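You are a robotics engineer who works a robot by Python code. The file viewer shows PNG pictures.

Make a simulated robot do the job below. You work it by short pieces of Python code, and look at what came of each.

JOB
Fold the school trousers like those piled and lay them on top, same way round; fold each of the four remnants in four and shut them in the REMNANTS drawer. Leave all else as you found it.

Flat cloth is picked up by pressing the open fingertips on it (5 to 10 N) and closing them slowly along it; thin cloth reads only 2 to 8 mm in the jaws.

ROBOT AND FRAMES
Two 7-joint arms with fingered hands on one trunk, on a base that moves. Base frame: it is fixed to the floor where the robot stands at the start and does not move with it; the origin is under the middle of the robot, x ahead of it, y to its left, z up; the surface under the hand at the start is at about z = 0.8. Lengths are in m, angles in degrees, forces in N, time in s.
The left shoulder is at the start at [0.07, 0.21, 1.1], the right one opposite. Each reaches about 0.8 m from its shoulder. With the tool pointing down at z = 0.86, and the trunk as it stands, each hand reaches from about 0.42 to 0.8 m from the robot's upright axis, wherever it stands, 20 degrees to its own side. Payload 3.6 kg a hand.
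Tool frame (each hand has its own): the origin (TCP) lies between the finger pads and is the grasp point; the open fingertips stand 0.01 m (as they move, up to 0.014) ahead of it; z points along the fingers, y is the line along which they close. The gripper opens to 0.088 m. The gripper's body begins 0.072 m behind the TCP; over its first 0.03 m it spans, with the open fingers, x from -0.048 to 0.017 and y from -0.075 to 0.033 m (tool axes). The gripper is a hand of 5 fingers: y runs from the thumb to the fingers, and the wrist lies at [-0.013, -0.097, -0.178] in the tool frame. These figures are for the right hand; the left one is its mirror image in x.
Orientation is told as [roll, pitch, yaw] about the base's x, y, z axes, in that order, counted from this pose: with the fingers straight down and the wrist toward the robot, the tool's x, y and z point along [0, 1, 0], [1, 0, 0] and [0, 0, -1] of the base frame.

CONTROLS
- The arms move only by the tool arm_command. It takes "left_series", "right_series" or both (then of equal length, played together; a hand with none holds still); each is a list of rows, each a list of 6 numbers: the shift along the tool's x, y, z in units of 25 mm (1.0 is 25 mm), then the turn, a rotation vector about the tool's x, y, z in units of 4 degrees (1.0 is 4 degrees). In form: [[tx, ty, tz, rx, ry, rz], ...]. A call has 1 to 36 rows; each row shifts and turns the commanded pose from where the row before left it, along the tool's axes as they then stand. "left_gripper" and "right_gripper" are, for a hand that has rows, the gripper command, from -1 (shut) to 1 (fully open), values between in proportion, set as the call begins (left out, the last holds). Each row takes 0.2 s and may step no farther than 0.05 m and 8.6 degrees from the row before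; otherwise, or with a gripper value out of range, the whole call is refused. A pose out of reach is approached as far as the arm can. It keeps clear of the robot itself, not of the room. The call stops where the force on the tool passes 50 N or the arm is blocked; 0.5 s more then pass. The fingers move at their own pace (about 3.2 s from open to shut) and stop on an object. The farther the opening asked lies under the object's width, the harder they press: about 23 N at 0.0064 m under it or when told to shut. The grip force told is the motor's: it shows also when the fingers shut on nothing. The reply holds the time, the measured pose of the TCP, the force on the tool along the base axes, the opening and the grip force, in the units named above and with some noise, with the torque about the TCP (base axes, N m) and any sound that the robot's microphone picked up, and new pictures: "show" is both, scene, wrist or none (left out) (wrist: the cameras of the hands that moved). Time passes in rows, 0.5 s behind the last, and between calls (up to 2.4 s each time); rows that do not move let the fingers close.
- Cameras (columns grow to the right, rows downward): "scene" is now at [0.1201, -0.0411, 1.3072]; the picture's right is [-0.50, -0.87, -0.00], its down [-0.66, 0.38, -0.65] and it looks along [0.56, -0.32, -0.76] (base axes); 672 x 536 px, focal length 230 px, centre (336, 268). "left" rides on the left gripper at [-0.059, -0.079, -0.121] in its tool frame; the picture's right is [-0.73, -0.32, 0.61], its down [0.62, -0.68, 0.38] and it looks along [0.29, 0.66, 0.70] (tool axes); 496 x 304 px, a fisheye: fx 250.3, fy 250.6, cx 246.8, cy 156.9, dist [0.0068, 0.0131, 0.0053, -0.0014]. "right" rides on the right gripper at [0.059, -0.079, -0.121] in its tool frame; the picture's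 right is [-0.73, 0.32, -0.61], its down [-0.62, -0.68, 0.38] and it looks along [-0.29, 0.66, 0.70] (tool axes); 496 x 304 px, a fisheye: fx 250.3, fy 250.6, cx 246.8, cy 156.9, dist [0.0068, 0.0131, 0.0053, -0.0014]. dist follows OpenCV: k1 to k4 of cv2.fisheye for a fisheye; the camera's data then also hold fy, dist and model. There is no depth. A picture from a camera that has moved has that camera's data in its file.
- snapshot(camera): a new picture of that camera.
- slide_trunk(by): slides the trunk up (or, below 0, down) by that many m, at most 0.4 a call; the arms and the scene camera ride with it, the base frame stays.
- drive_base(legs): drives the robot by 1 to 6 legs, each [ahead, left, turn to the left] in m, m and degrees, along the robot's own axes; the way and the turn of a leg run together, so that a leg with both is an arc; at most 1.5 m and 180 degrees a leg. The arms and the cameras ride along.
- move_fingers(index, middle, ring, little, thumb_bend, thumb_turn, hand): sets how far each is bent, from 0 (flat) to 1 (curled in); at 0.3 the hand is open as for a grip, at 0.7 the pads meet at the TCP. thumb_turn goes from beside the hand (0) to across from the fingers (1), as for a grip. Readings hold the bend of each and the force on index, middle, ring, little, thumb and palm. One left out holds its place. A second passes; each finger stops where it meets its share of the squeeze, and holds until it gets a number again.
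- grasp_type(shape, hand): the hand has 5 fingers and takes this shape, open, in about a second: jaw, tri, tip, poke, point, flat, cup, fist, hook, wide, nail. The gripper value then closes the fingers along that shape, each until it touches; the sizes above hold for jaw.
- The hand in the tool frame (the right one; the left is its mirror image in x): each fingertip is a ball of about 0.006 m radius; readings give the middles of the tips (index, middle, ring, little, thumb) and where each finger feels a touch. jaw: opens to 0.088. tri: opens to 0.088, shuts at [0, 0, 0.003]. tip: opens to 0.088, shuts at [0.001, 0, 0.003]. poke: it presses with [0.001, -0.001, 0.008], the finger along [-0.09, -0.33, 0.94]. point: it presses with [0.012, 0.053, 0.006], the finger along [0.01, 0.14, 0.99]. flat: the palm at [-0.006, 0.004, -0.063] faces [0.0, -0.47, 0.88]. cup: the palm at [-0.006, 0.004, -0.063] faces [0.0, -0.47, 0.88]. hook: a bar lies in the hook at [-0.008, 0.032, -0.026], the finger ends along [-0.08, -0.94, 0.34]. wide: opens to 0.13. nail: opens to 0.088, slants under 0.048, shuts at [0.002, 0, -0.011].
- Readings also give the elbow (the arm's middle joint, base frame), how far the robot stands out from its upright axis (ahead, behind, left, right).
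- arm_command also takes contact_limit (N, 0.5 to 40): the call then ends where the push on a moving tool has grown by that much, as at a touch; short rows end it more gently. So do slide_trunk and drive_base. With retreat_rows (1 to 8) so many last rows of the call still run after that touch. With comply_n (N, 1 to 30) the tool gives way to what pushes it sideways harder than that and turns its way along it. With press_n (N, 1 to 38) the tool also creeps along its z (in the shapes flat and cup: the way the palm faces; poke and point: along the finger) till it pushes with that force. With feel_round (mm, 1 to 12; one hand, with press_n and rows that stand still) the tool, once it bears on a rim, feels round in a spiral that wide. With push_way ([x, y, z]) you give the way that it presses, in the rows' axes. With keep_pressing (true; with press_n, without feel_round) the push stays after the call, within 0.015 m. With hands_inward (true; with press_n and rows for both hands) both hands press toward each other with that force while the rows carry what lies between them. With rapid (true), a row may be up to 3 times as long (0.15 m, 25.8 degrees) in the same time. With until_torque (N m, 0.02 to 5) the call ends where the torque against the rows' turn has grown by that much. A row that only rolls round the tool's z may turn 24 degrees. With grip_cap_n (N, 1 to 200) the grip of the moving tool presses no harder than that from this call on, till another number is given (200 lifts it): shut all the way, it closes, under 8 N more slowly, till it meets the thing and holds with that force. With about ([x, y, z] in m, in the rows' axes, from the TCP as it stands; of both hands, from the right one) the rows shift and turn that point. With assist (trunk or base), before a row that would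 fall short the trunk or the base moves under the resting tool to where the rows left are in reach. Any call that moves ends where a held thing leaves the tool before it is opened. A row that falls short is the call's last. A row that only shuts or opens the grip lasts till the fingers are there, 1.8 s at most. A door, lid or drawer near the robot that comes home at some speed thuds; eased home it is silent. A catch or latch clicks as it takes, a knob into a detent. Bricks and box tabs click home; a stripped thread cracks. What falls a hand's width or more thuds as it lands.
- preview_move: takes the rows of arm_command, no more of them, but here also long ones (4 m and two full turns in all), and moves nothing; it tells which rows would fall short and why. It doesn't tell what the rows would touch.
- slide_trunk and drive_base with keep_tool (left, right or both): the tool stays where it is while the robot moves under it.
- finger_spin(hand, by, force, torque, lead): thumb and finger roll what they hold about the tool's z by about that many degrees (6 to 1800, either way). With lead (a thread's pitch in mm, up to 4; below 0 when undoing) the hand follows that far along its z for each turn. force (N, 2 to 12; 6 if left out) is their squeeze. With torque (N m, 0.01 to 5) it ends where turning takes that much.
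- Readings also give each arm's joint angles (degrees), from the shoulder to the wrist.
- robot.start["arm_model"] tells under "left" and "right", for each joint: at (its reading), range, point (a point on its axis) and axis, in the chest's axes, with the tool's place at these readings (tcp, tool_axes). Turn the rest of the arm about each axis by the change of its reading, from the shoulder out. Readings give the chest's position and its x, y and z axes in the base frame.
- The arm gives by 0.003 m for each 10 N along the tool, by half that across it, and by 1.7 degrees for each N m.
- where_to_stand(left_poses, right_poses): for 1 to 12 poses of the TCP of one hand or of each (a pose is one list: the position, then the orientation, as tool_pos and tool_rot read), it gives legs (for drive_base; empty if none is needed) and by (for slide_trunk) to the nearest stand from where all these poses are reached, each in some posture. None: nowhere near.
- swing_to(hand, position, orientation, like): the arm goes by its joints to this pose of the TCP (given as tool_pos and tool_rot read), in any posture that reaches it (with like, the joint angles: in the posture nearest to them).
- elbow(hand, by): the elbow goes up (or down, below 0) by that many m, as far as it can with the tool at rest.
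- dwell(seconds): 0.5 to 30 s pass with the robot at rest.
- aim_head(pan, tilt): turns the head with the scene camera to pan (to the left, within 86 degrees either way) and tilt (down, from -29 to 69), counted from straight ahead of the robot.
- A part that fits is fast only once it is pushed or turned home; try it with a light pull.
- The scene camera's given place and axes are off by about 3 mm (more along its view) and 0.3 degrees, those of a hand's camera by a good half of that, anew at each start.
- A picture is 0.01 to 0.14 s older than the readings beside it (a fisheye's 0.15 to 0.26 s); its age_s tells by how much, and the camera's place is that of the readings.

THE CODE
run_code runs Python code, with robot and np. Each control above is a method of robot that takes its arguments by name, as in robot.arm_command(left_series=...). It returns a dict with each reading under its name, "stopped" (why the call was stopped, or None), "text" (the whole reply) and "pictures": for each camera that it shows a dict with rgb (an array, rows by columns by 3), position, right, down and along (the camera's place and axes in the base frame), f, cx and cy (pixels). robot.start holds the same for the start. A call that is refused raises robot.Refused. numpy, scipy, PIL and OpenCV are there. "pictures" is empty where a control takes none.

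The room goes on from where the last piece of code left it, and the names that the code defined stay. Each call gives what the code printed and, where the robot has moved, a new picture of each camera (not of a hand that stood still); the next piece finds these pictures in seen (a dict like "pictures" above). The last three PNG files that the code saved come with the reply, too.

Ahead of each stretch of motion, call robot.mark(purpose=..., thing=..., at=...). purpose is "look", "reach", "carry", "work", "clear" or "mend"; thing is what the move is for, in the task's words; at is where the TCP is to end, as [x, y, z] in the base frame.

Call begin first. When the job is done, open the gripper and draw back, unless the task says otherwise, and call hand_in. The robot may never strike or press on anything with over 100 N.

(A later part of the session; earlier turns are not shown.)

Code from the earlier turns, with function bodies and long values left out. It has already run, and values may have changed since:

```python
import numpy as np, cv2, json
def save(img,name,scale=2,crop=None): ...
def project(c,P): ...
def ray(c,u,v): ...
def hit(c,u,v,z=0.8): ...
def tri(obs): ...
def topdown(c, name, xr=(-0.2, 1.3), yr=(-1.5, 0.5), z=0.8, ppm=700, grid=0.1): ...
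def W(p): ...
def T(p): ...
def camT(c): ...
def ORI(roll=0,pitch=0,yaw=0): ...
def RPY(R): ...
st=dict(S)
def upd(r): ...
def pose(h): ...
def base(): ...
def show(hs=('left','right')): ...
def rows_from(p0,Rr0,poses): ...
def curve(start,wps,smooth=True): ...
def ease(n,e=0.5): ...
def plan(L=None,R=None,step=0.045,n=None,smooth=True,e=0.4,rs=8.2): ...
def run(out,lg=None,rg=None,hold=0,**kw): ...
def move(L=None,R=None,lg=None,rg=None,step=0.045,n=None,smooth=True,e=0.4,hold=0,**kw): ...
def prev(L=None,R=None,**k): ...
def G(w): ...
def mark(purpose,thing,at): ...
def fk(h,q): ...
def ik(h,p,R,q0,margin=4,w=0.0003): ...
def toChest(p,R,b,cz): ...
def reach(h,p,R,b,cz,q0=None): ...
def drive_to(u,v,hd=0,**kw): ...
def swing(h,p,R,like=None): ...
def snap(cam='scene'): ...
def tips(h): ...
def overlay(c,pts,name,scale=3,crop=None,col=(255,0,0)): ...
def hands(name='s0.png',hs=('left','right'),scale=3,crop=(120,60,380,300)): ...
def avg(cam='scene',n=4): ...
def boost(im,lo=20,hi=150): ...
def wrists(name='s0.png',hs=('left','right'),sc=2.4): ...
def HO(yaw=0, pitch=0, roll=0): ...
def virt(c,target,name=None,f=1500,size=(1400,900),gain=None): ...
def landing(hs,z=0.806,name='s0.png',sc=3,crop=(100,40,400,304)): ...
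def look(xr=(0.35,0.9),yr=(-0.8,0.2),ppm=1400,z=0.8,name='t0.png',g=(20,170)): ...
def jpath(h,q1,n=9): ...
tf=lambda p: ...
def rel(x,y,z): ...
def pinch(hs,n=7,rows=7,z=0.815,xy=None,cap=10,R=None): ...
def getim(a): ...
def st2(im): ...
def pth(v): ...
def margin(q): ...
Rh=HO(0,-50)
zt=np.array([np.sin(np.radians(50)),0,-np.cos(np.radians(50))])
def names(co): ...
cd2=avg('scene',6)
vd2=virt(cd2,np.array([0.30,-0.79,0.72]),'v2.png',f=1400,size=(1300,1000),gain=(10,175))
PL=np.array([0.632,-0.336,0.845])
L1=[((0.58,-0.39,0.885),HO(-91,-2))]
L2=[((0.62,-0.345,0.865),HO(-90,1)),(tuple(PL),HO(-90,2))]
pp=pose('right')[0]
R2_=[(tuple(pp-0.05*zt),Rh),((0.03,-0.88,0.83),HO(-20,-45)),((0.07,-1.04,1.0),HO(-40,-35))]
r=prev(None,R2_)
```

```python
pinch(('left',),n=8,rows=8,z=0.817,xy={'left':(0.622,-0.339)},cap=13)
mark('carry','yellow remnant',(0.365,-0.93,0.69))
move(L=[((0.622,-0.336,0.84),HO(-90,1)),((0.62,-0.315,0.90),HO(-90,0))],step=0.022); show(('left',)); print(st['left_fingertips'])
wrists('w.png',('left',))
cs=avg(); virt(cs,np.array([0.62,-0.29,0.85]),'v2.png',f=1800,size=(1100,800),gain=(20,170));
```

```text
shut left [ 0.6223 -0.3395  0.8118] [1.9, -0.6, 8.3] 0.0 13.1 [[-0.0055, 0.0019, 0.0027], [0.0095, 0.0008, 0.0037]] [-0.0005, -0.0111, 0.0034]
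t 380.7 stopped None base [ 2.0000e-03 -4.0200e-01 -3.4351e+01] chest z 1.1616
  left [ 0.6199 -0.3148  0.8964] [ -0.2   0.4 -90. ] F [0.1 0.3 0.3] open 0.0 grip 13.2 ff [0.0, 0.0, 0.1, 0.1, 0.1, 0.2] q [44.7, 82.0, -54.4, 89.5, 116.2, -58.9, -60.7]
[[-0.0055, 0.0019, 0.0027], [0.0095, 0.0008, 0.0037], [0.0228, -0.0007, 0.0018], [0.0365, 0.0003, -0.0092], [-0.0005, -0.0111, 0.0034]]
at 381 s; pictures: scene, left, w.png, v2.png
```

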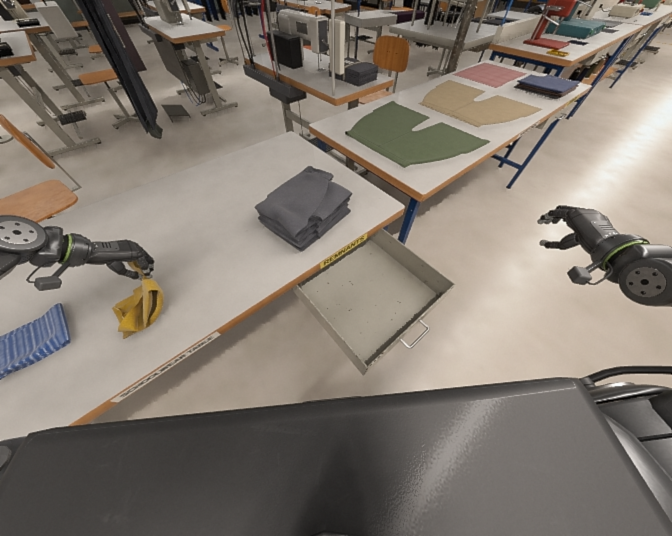

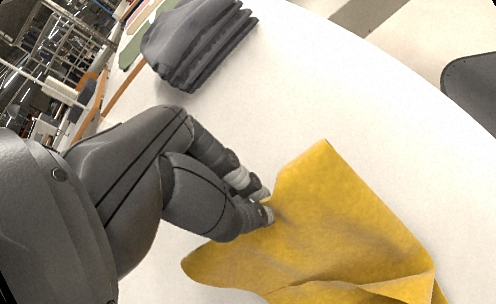

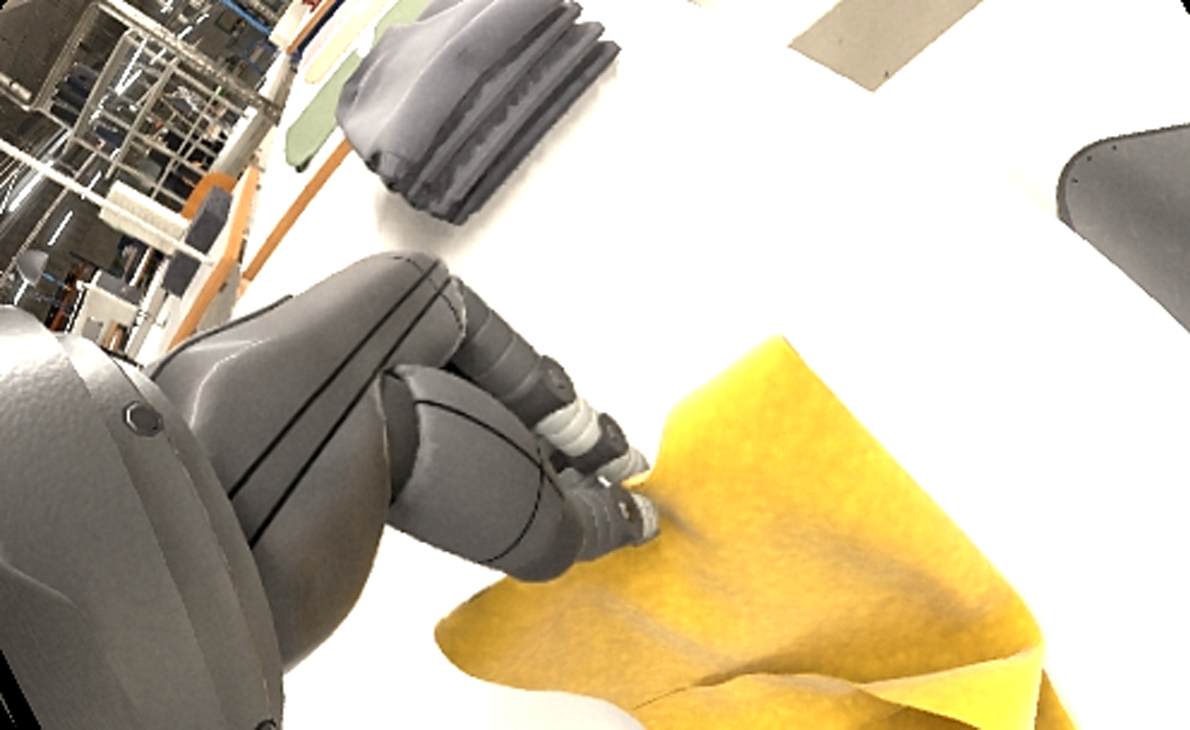

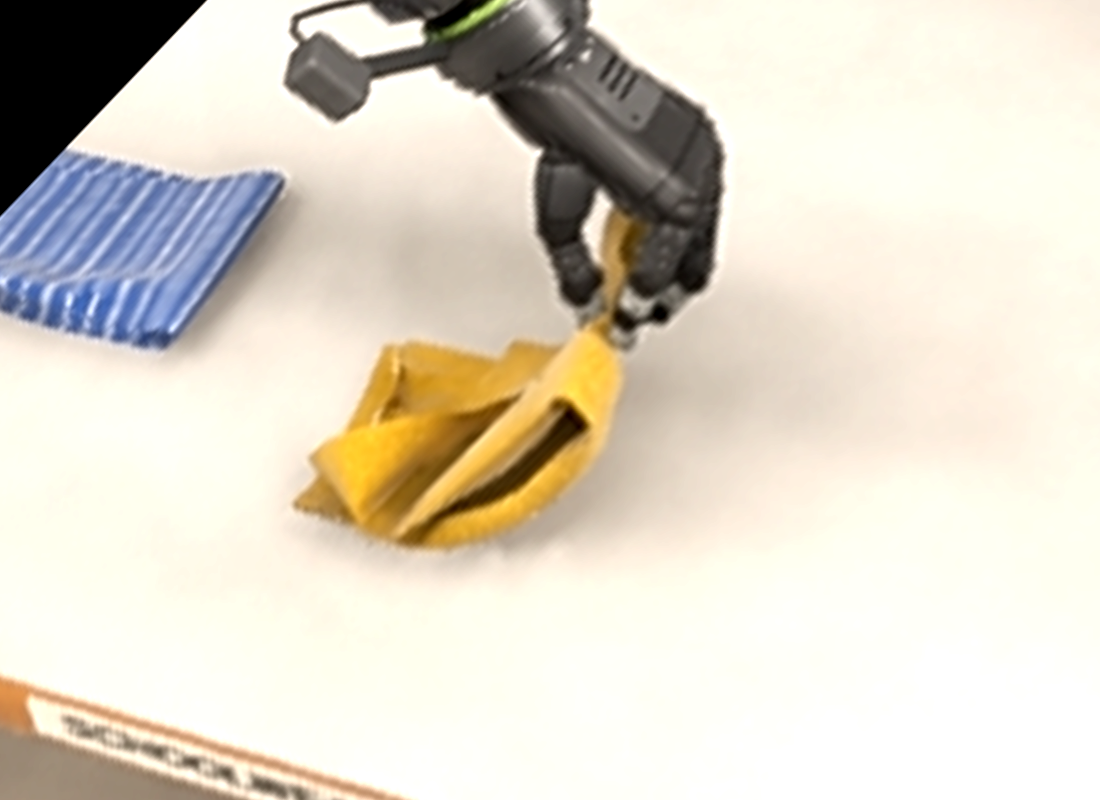

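```python
L=[((0.615,-0.30,0.96),HO(-90,-3)),((0.58,-0.34,1.005),HO(-90,-6)),((0.50,-0.47,1.005),HO(-90,-6))]
r=prev(L,None); print(r['text'][:60])
move(L=L,step=0.03); show(('left',))
wrists('w.png',('left',))
cs=avg(); virt(cs,np.array([0.50,-0.46,0.91]),'v2.png',f=1800,size=(1000,900),gain=(20,170));
```

```text
8 rows: every row is in reach
left fingertips at the last pose, as now bent (base frame): [[0.295, -0.616, 1.003], [0.308, -0.621, 1.002], [0.322, -0.624, 1.005], [0.334, -0.628, 1.016], [0.303, -0.606, 1.002]]
every row is in reach
left fingertips at the last pose, as n
t 384.0 stopped None base [ 2.0000e-03 -4.0200e-01 -3.4351e+01] chest z 1.1613
  left [ 0.5    -0.4691  1.0067] [  0.   -6.3 -90. ] F [0.4 1.  0.3] open 0.0 grip 12.9 ff [0.1, 0.0, 0.0, 0.0, 0.1, 0.1] q [56.5, 75.7, -50.1, 120.9, 97.4, -58.1, -15.2]
at 385 s; pictures: scene, left, w.png, v2.png
```

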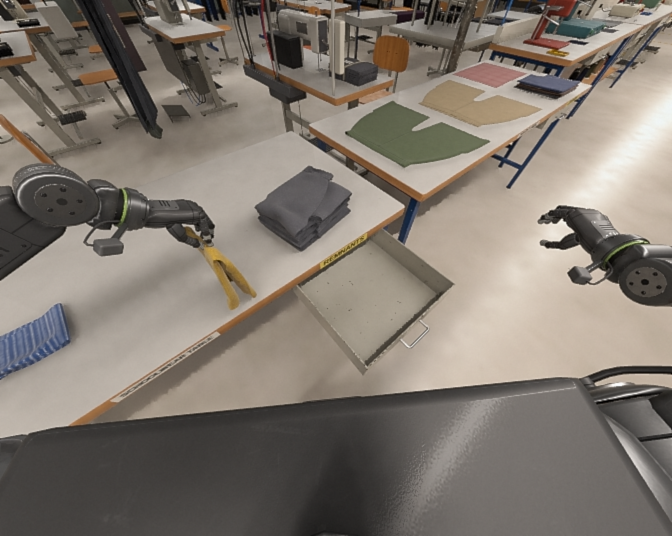

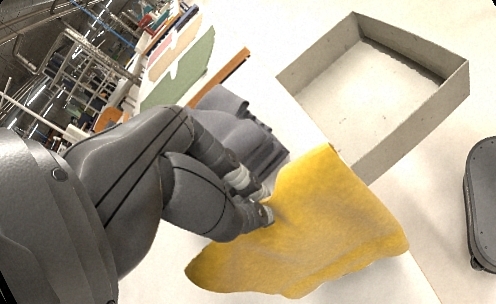

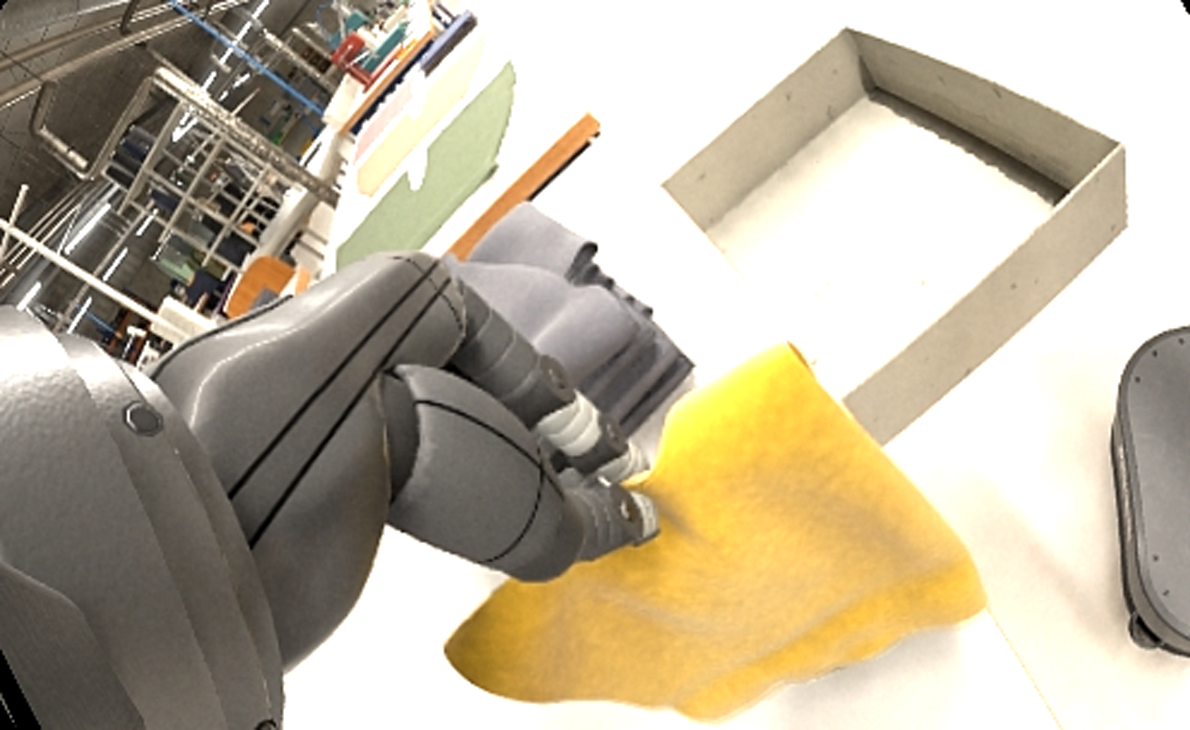

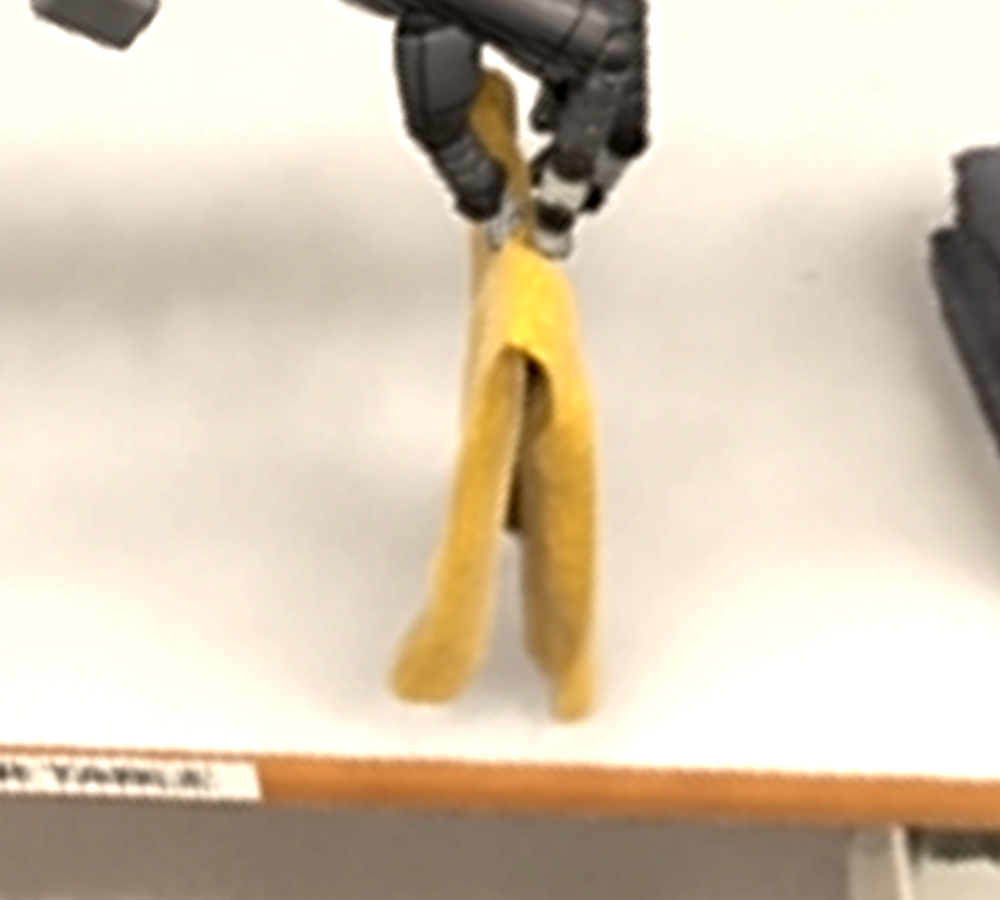

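```python
U=0.362
L=[((0.42,-0.60,0.99),HO(-90,-6)),((U+0.005,-0.69,0.935),HO(-90,-6)),((U,-0.745,0.862),HO(-90,-5)),((U,-0.805,0.812),HO(-90,-4)),((U,-0.865,0.757),HO(-90,-3)),((U,-0.903,0.712),HO(-90,-2))]
r=prev(L+[((U,-0.918,0.685),HO(-90,-2))],None,step=0.03); print(r['text'][:400])
q0=np.array(st['left_joint angles'])
for p,Rm in L+[((U,-0.918,0.685),HO(-90,-2))]:
    q,e,el=reach('left',p,Rm,base(),1.161,q0); q0=q; print(q,e,el)
```

```text
26 rows: left hand would fall short: row 23, 24, 25, 26 (row 23: the arm would meet the robot's body; short by 0.017 m and 0.0 degrees; the last pose is in reach with the trunk moved by -0.2 m; with assist the robot looks for a place from which the rows are in reach)
left fingertips at the last pose, as now bent (base frame): [[0.005, -0.985, 0.681], [0.018, -0.99, 0.68], [0.032, -0.993, 0.683], [0.044, -0.999, 0.694], [0.013, -0.975, 0.681]]
left hand would fall short: row 23, 24, 25, 26 (row 23: the arm would meet the robot's body; short by 0.017 m and 0.0 degrees; the last pose is in reach with the trunk moved by -0.2 m; with assist the robot looks for a place from which the rows are in reach)
left fingertips at the last pose, as now bent (base frame): [[0.005, -0.985, 0.681], [0.018, -0.99, 0.68], [0.032, -0.993, 0.683], [0.044, -0
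[ 63.  48. -59. 123.  70. -66.  13.] 0.0 [0.27 0.42 1.07]
[ 60.  29. -68. 114.  53. -66.  22.] 0.0 [0.32 0.34 1.03]
[ 56.  19. -73.  98.  47. -58.  18.] 0.0 [0.32 0.29 1.  ]
[ 56.   7. -75.  76.  47. -50.  12.] 0.0 [0.33 0.22 1.  ]
[ 56. -11. -74.  41.  55. -39.  -6.] 0.0 [0.32 0.12 1.  ]
[ 58. -19. -90.  25.  74. -25. -12.] 0.0315 [0.31 0.08 1.01]
[ 55. -19. -90.  24.  71. -21. -11.] 0.0536 [0.3  0.08 1.  ]
at 387 s; pictures: scene
```

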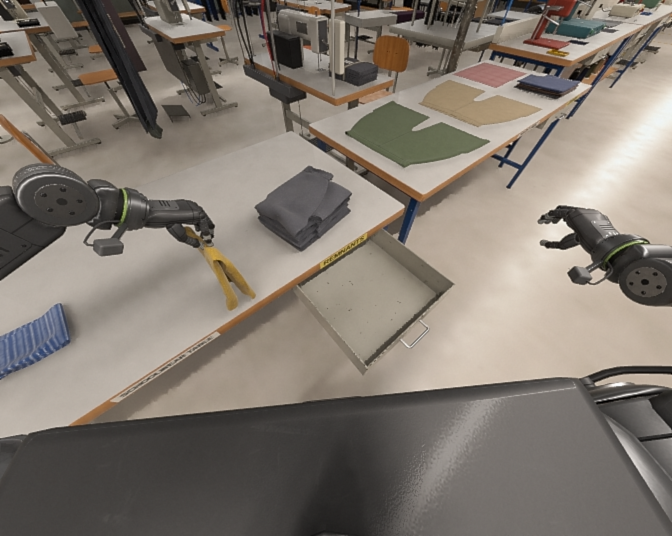

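```python
Lfull=L+[((U,-0.918,0.685),HO(-90,-2))]
for b in ((0.03,-0.42,-58),(0.06,-0.43,-60),(0.06,-0.43,-70)):
    q0=np.array(st['left_joint angles']); print(b)
    for p,Rm in [Lfull[i] for i in (0,1,2,4,6)]:
        q,e,el=reach('left',p,Rm,b,1.161,q0); q0=q; print('  ',q,e,el)
```

```text
(0.03, -0.42, -58)
   [ 144.   94. -143.  140.   82.  -53.   16.] 0.0267 [0.08 0.52 1.14]
   [ 123.   56. -141.  140.   35.  -40.   77.] 0.0028 [0.24 0.46 1.24]
   [ 103.   45. -134.  126.   24.  -40.   86.] 0.0 [0.3  0.41 1.19]
   [  84.   23. -127.   87.   31.  -27.   80.] 0.0 [0.36 0.31 1.11]
   [  76.    5. -137.   55.   45.  -12.   76.] 0.0 [0.36 0.22 1.07]
(0.06, -0.43, -60)
   [ 146.   97. -143.  140.   88.  -57.   13.] 0.0522 [0.07 0.52 1.13]
   [ 124.   53. -143.  140.   39.  -38.   79.] 0.0265 [0.24 0.45 1.25]
   [ 103.   44. -135.  132.   20.  -46.   92.] 0.0 [0.3  0.41 1.19]
   [  84.   24. -127.   93.   26.  -33.   87.] 0.0 [0.35 0.32 1.11]
   [  75.   10. -130.   65.   32.  -20.   83.] 0.0 [0.36 0.24 1.06]
(0.06, -0.43, -70)
   [ 142.  123. -126.  140.   92.  -77.    1.] 0.0679 [-0.01  0.48  1.03]
   [ 126.   76. -143.  140.   56.  -42.   54.] 0.0524 [0.15 0.51 1.19]
   [  99.   63. -133.  139.   18.  -52.   86.] 0.0 [0.23 0.48 1.17]
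   [  75.   43. -115.  103.   22.  -41.   80.] 0.0 [0.3  0.4  1.09]
   [  68.   29. -115.   77.   24.  -29.   78.] 0.0 [0.32 0.34 1.04]
at 387 s; pictures: none, as the robot has not moved
```

```python
L=[((0.42,-0.60,0.99),HO(-90,-6)),((U+0.005,-0.69,0.935),HO(-90,-6)),((U,-0.735,0.878),HO(-90,-5))]
move(L=L,step=0.03); show(('left',))
drive_to(0.03,-0.42,-54,keep_tool='left'); show(('left','right'))
L=[((U,-0.755,0.852),HO(-90,-5)),((U,-0.805,0.812),HO(-90,-4)),((U,-0.865,0.757),HO(-90,-3)),((U,-0.903,0.712),HO(-90,-2))]
r=prev(L+[((U,-0.918,0.685),HO(-90,-2))],None,step=0.03); print(r['text'][:200])
cs=avg(); vs=virt(cs,np.array([0.32,-0.78,0.75]),'v2.png',f=1400,size=(1200,1000),gain=(20,170));
wrists('w.png',('left',))
```

```text
t 390.5 stopped None base [ 2.0000e-03 -4.0200e-01 -3.4351e+01] chest z 1.162
  left [ 0.3602 -0.7349  0.8769] [ -0.1  -4.9 -90.2] F [0.4 0.5 0.4] open 0.0 grip 12.9 ff [0.1, 0.0, 0.0, 0.1, 0.0, 0.0] q [57.1, 22.0, -71.7, 102.2, 47.8, -60.0, 19.6]
t 394.1 stopped None base [ 2.8000e-02 -4.1500e-01 -5.4451e+01] chest z 1.1616
  left [ 0.3607 -0.7346  0.8774] [  0.   -5.  -90.3] F [-0.1  0.2  0. ] open 0.0 grip 13.5 ff [0.0, 0.0, 0.0, 0.0, 0.0, 0.0] q [47.0, 49.1, -65.1, 126.4, 38.3, -63.1, 37.7]
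  right [-0.1187 -1.0436  1.0011] [ -0.4 -35.1 -59.2] F [ 0.5  0.2 -1. ] open 0.0319 grip 0.0 ff [0.1, 0.0, 0.1, 0.0, 0.0, 0.0] q [-8.6, 134.6, -51.0, 125.7, 121.3, 50.0, -0.8]
11 rows: every row is in reach
left fingertips at the last pose, as now bent (base frame): [[0.007, -0.986, 0.682], [0.02, -0.991, 0.681], [0.034, -0.994, 0.684], [0.046, -0.999, 0.695], [0.015, -0.976, 0.682]]
every row is in reach
left fingertips at the last pose, as now bent (base frame): [[0.007, -0.986, 0.682], [0.02, -0.991, 0.681], [0.034, -0.994, 0.684], [0.046, -0.999, 0.695], [0.015, -0.976, 0.682]
at 395 s; pictures: scene, right, left, v2.png, w.png
```

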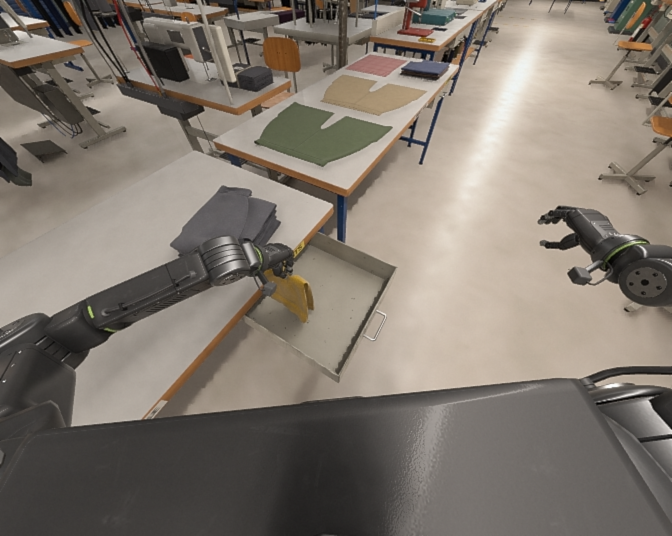

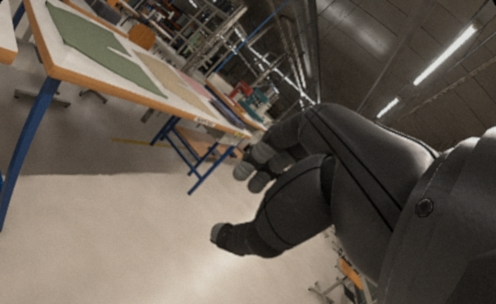

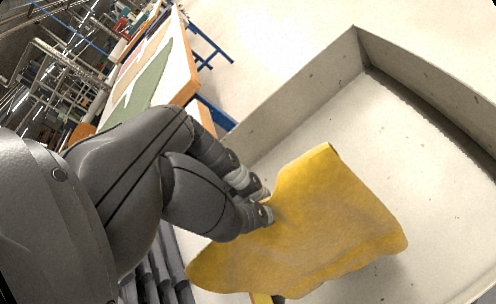

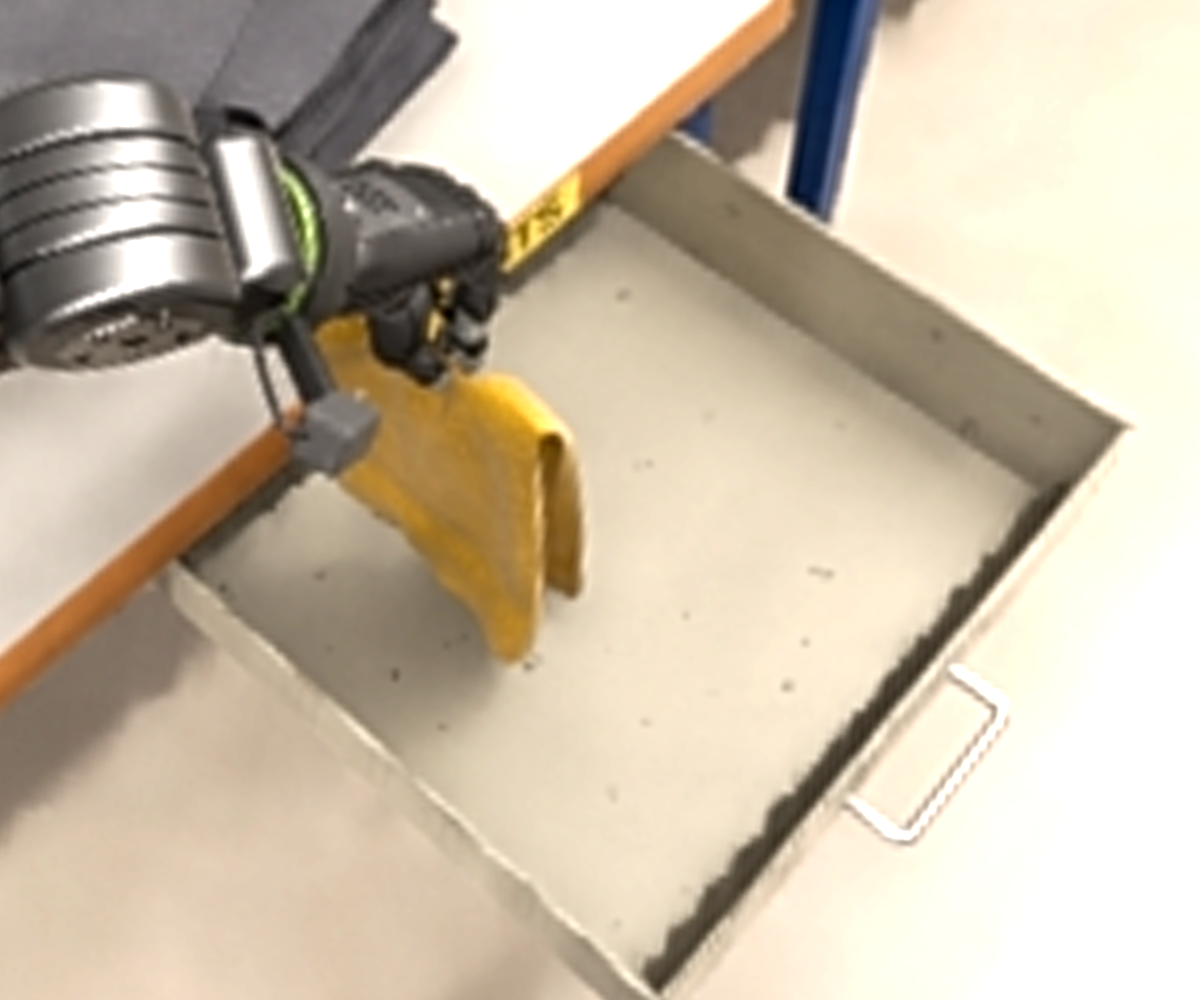

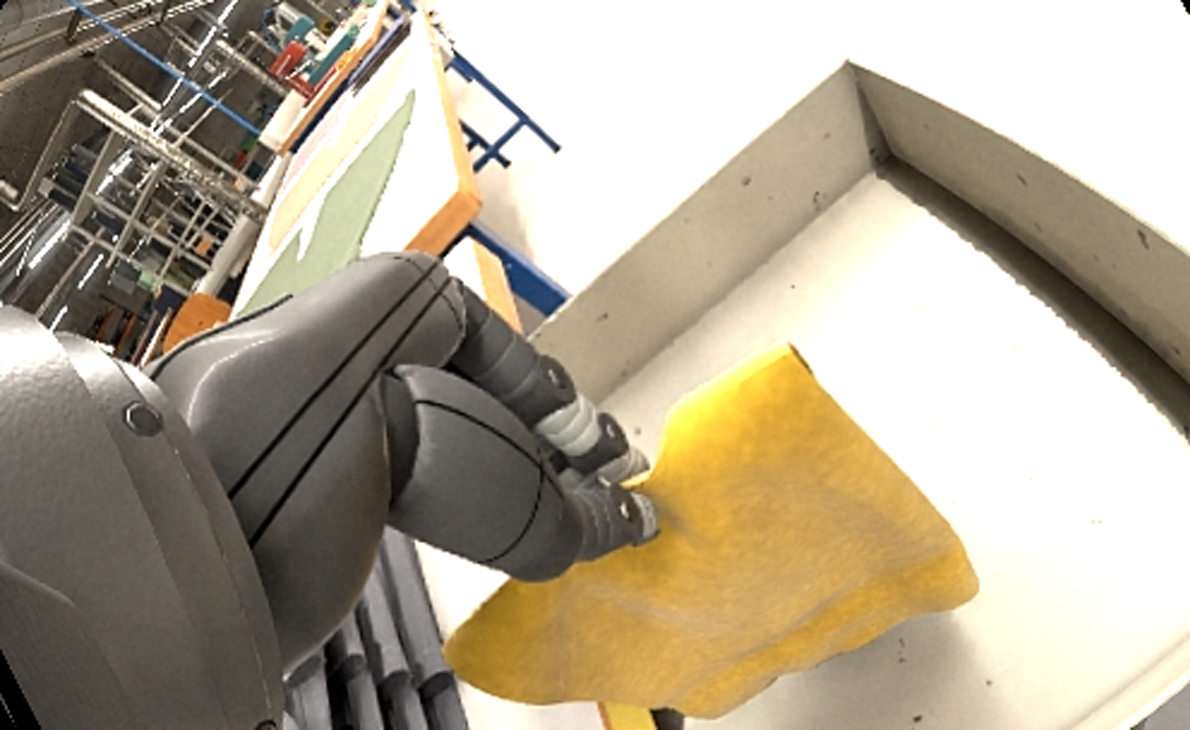

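```python
cl=avg('left',4)
for a,b in (((902,645),(528,665)),((917,718),(395,675)),((989,683),(443,727)),((848,62),(1132,427)),((877,174),(1037,487)),((638,431),(622,295)),((745,181),(936,333))):
    print(tri([(cl,a[0]/2.4,a[1]/2.4),(vs,*b)]))
print(tri([(cl,975/2.4,590/2.4),(vs,510,660)]))
```

```text
(array([ 0.35582055, -0.73182253,  0.55424665]), [array([ 0.1, -8.8]), array([-23. ,   7.3])])
(array([ 0.35753112, -0.66147749,  0.67742887]), [array([-0.1,  0.7]), array([ 1.6, -0.3])])
(array([ 0.31937254, -0.65752217,  0.67608632]), [array([-0. ,  0.3]), array([ 0.7, -0.2])])
(array([ 0.14119392, -0.98991625,  0.7523509 ]), [array([-1.1, -0.3]), array([-0.1,  3.6])])
(array([ 0.16651296, -0.98352525,  0.66291237]), [array([-2.6, -1. ]), array([-1.2,  9. ])])
(array([ 0.43364353, -0.93129273,  0.66770679]), [array([-1.4,  0.1]), array([1.7, 3.7])])
(array([ 0.25489367, -0.98549405,  0.73526956]), [array([-1.1, -0.1]), array([0.4, 3.2])])
(array([ 0.30116006, -0.69152407,  0.73111875]), [array([-0.2, -0.7]), array([-1.4,  0.9])])
at 395 s; pictures: none, as the robot has not moved
```

```python
L=[((U,-0.755,0.852),HO(-90,-5)),((U,-0.807,0.812),HO(-90,-4)),((U,-0.87,0.757),HO(-90,-3)),((U,-0.915,0.705),HO(-90,-2))]
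move(L=L,step=0.02); show(('left',))
move(L=[((U,-0.924,0.686),HO(-90,-2))],step=0.008,contact_limit=4); show(('left',))
wrists('w.png',('left',))
cs=avg(); vs=virt(cs,np.array([0.34,-0.83,0.70]),'v2.png',f=1800,size=(1200,1000),gain=(20,170));
```

```text
t 398.4 stopped None base [ 2.8000e-02 -4.1500e-01 -5.4451e+01] chest z 1.1616
  left [ 0.3618 -0.9149  0.7055] [  0.   -2.1 -89.9] F [0.3 0.6 1.1] open 0.0 grip 13.3 ff [0.1, 0.0, 0.0, 0.0, 0.0, 0.0] q [49.5, 9.9, -72.1, 57.0, 41.1, -37.6, 15.9]
t 400.0 stopped None base [ 2.8000e-02 -4.1500e-01 -5.4451e+01] chest z 1.1616
  left [ 0.3627 -0.924   0.6856] [  0.   -2.1 -89.9] F [0.  0.4 0.6] open 0.0 grip 12.8 ff [0.0, 0.0, 0.0, 0.0, 0.1, 0.0] q [49.6, 5.4, -72.3, 47.2, 44.4, -32.9, 10.7]
at 400 s; pictures: scene, left, w.png, v2.png
```

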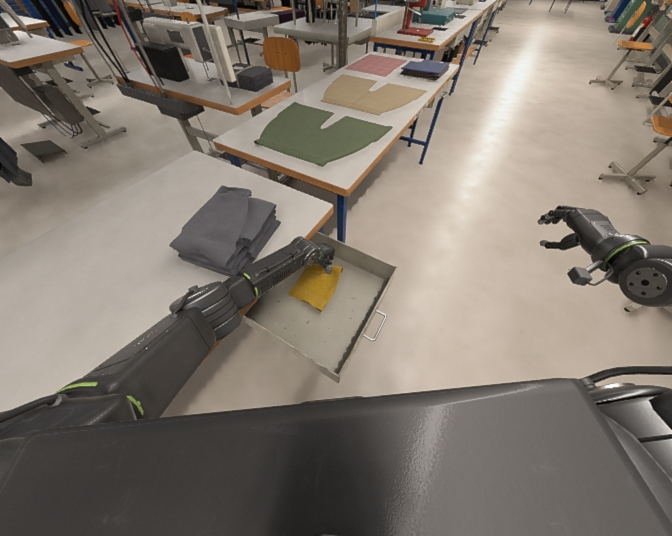

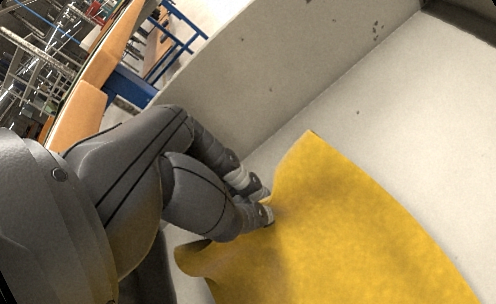

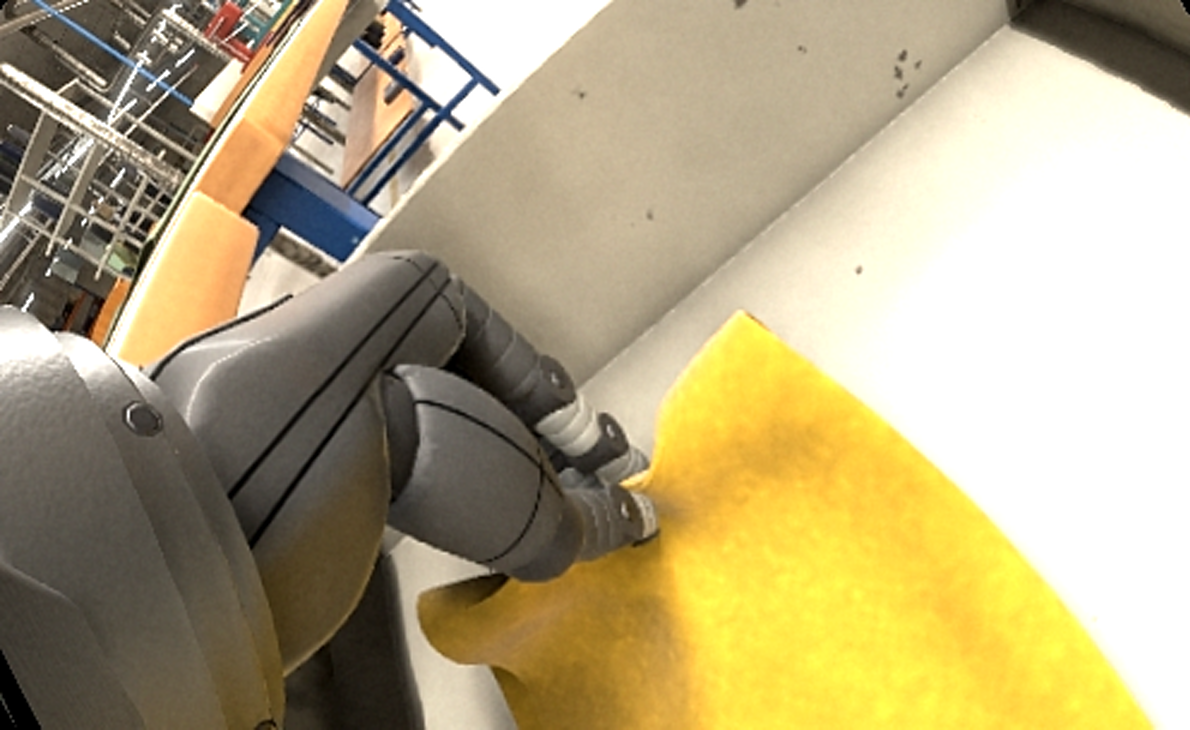

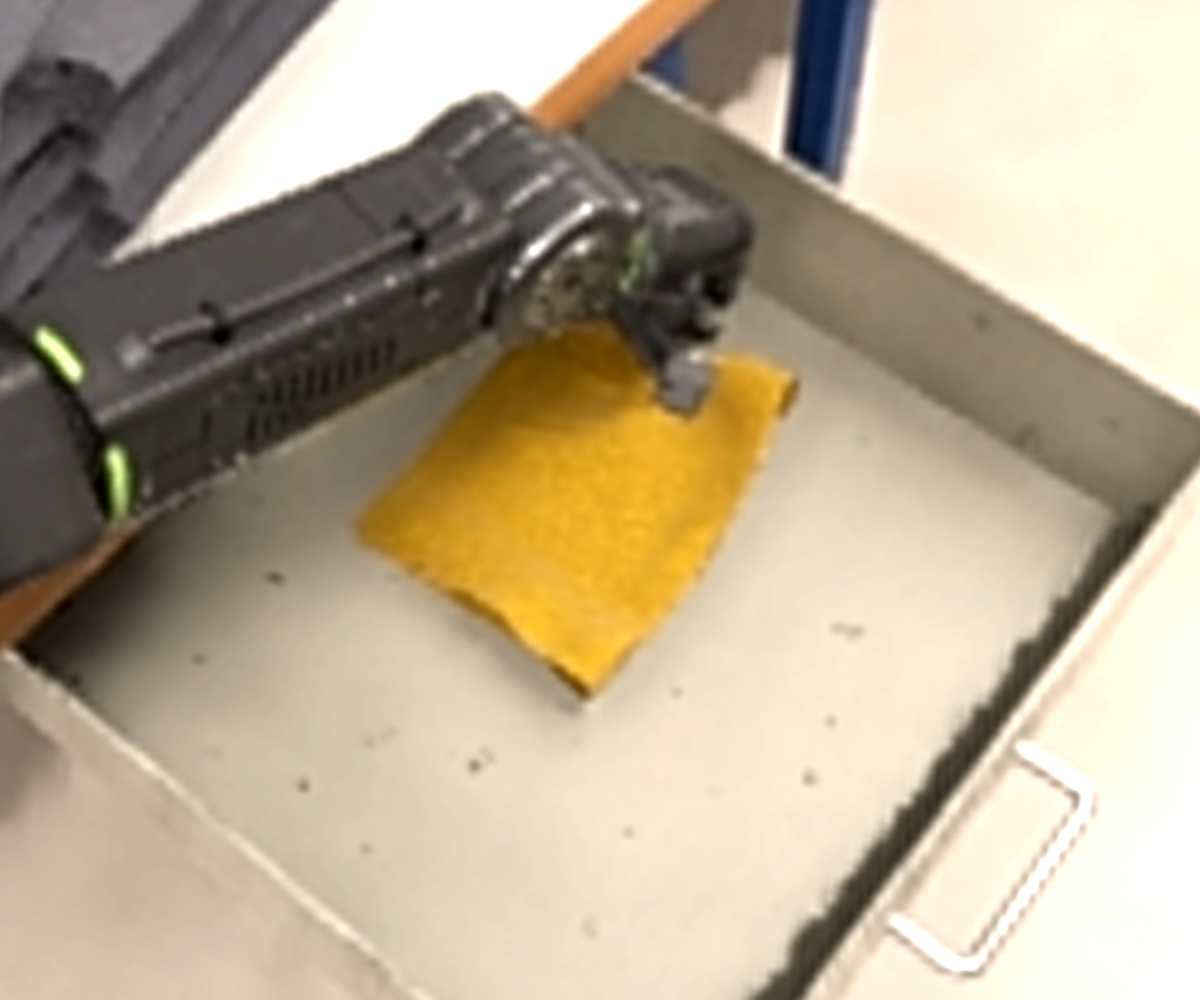

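```python
mark('clear','yellow remnant',(0.40,-0.68,0.95))
move(L=[((U,-0.921,0.693),HO(-90,-2))],n=5,lg=G(0.036))
L=[((U,-0.912,0.73),HO(-90,-2)),((U,-0.85,0.83),HO(-92,-3)),((0.41,-0.68,0.95),HO(-108,-5))]
r=prev(L,None); print(r['text'][:60])
move(L=L); show(('left',))
cs=avg(); vs=virt(cs,np.array([0.34,-0.83,0.70]),'v2.png',f=1800,size=(1200,1000),gain=(20,170));
cl=avg('left',4); virt(cl,np.array([0.36,-0.84,0.68]),'v.png',f=1300,size=(900,800),gain=(20,230));
```

```text
10 rows: every row is in reach
left fingertips at the last pose, as now bent (base frame): [[0.122, -0.797, 0.95], [0.134, -0.807, 0.95], [0.143, -0.815, 0.953], [0.153, -0.823, 0.963], [0.156, -0.762, 0.947]]
every row is in reach
left fingertips at the last pose, as n
t 403.9 stopped None base [ 2.8000e-02 -4.1500e-01 -5.4451e+01] chest z 1.1613
  left [ 0.4096 -0.6805  0.9511] [  -0.2   -4.9 -107.9] F [0.2 0.2 0.3] open 0.0358 grip 0.0 ff [0.0, 0.0, 0.0, 0.0, 0.0, 0.1] q [55.6, 67.0, -59.4, 128.0, 76.3, -54.6, 4.1]
at 404 s; pictures: scene, left, v2.png, v.png
```

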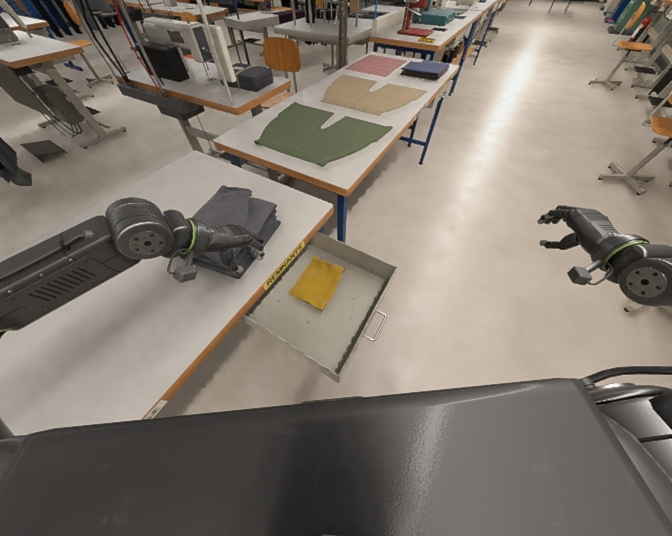

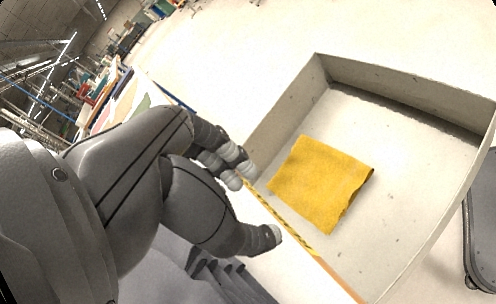

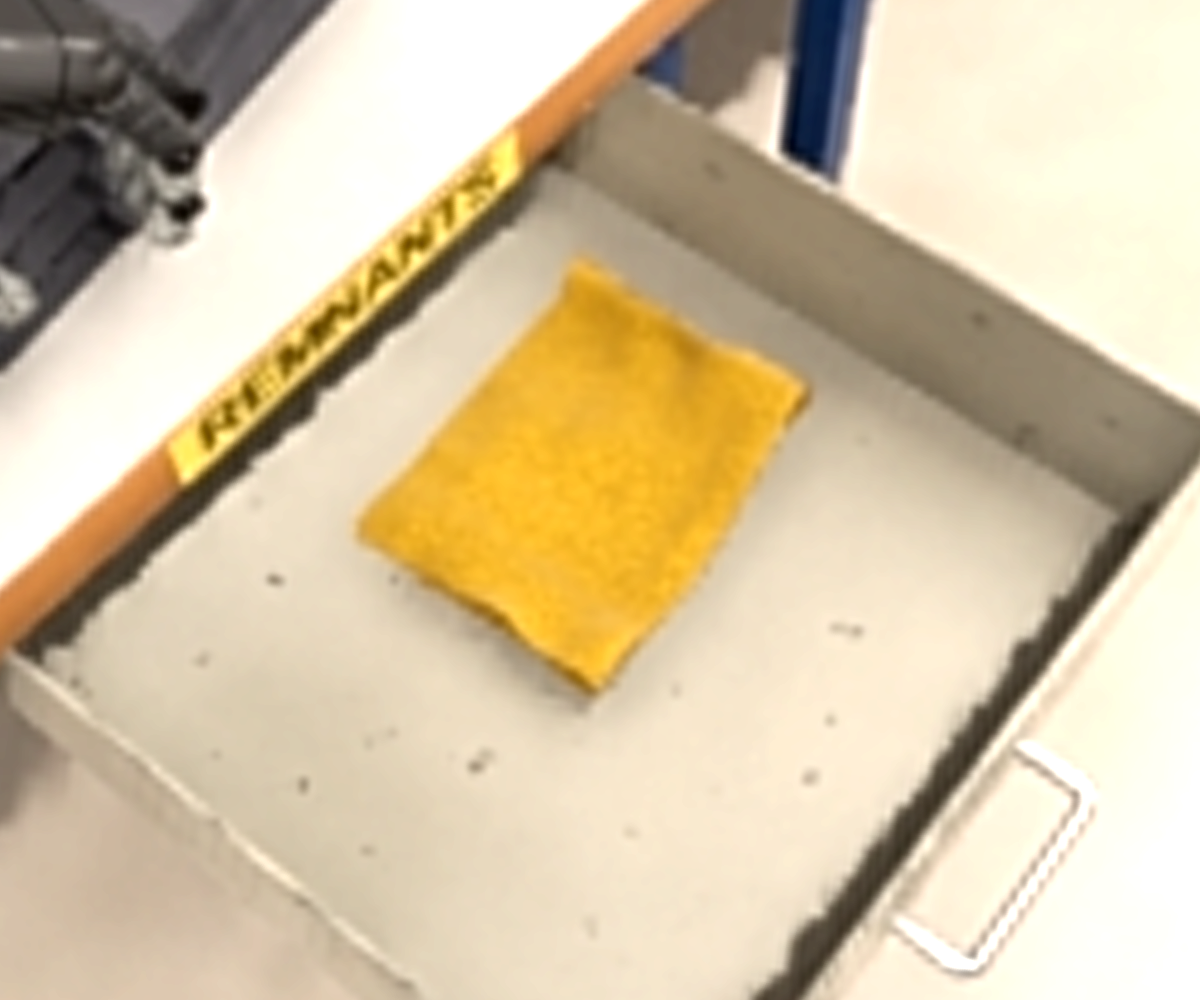

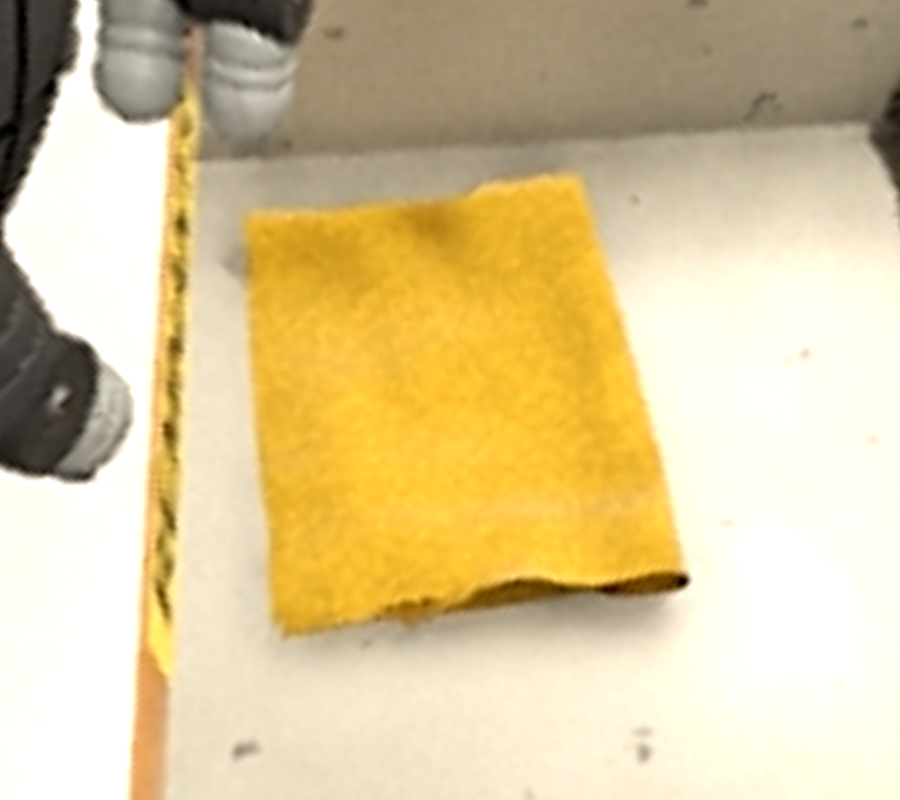

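```python
mark('reach','blue remnant: fold edge',(0.70,-0.075,0.845))
drive_to(0.10,-0.13,-25); show(('left','right'))
cs=look((0.5,0.95),(-0.25,0.25),1500,0.812,'t0.png')
```

```text
t 406.4 stopped None base [  0.101  -0.129 -25.251] chest z 1.1613
  left [ 0.5602 -0.1738  0.9515] [ -0.3  -4.9 -78.6] F [0.2 0.3 0.4] open 0.0358 grip 0.1 ff [0.0, 0.1, 0.1, 0.0, 0.0, 0.0] q [55.6, 67.0, -59.3, 128.0, 76.5, -54.7, 4.0]
  right [ 0.2769 -0.7489  1.0019] [ -0.5 -35.1 -29.9] F [-0.1 -0.1 -0.7] open 0.0319 grip 0.0 ff [0.1, 0.1, 0.1, 0.0, 0.0, 0.0] q [-8.6, 134.6, -51.0, 125.7, 121.3, 50.0, -0.8]
at 406 s; pictures: scene, right, left, t0.png
```

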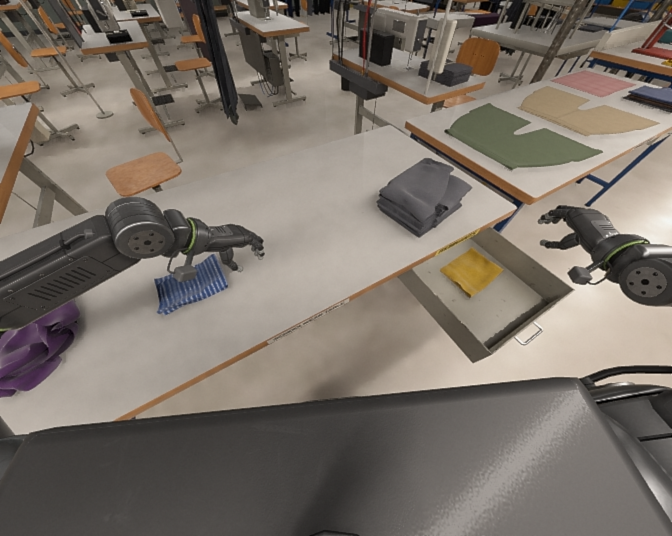

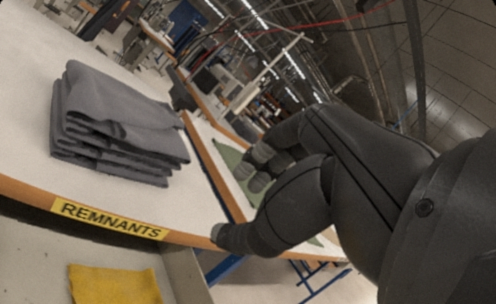

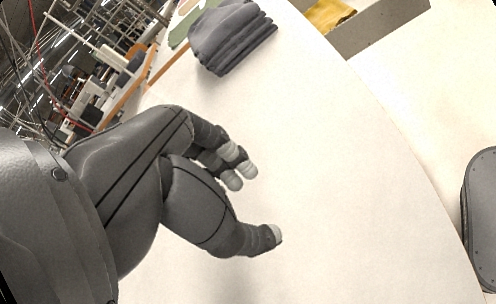

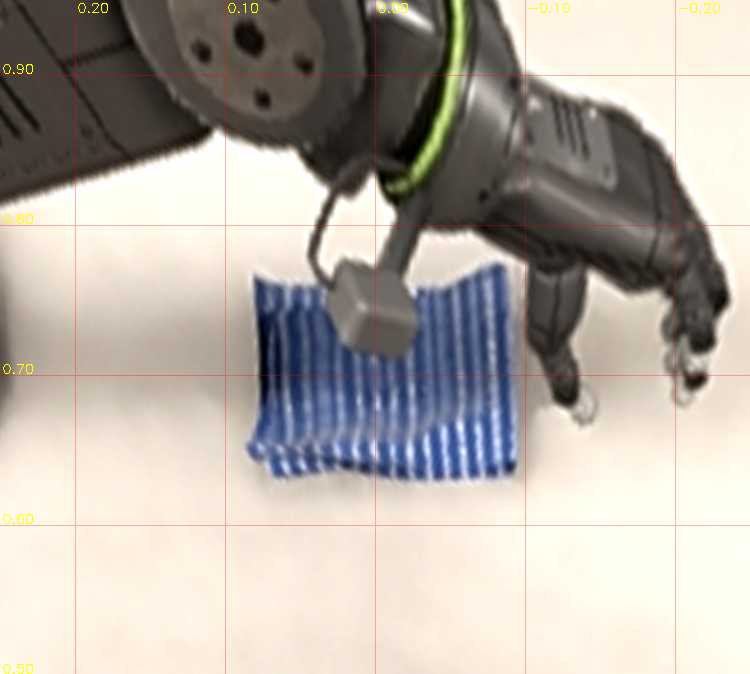

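```python
L=[((0.65,-0.11,0.90),HO(-86,0)),((0.692,-0.076,0.845),HO(-90,2))]
r=prev(L+[((0.692,-0.076,0.81),HO(-90,2)),((0.68,-0.05,0.94),HO(-90,0)),((0.56,-0.15,1.0),HO(-70,-6))],None); print(r['text'][:60])
move(L=L); show(('left',))
landing(('left',),0.803,'s0.png')
cs=look((0.5,0.95),(-0.25,0.25),1500,0.812,'t0.png')
```

```text
20 rows: every row is in reach
left fingertips at the last pose, as now bent (base frame): [[0.464, -0.364, 0.999], [0.479, -0.364, 0.999], [0.493, -0.365, 1.003], [0.504, -0.365, 1.013], [0.47, -0.315, 0.995]]
every row is in reach
left fingertips at the last pose, as n
t 408.1 stopped None base [  0.101  -0.129 -25.251] chest z 1.1613
  left [ 0.6918 -0.0767  0.8447] [ -0.2   1.9 -90.1] F [-0.2  0.3  1.1] open 0.0358 grip 0.1 ff [0.1, 0.0, 0.0, 0.0, 0.0, 0.1] q [50.0, 62.0, -59.0, 87.4, 99.9, -60.0, -52.4]
at 408 s; pictures: scene, left, s0.png, t0.png
```

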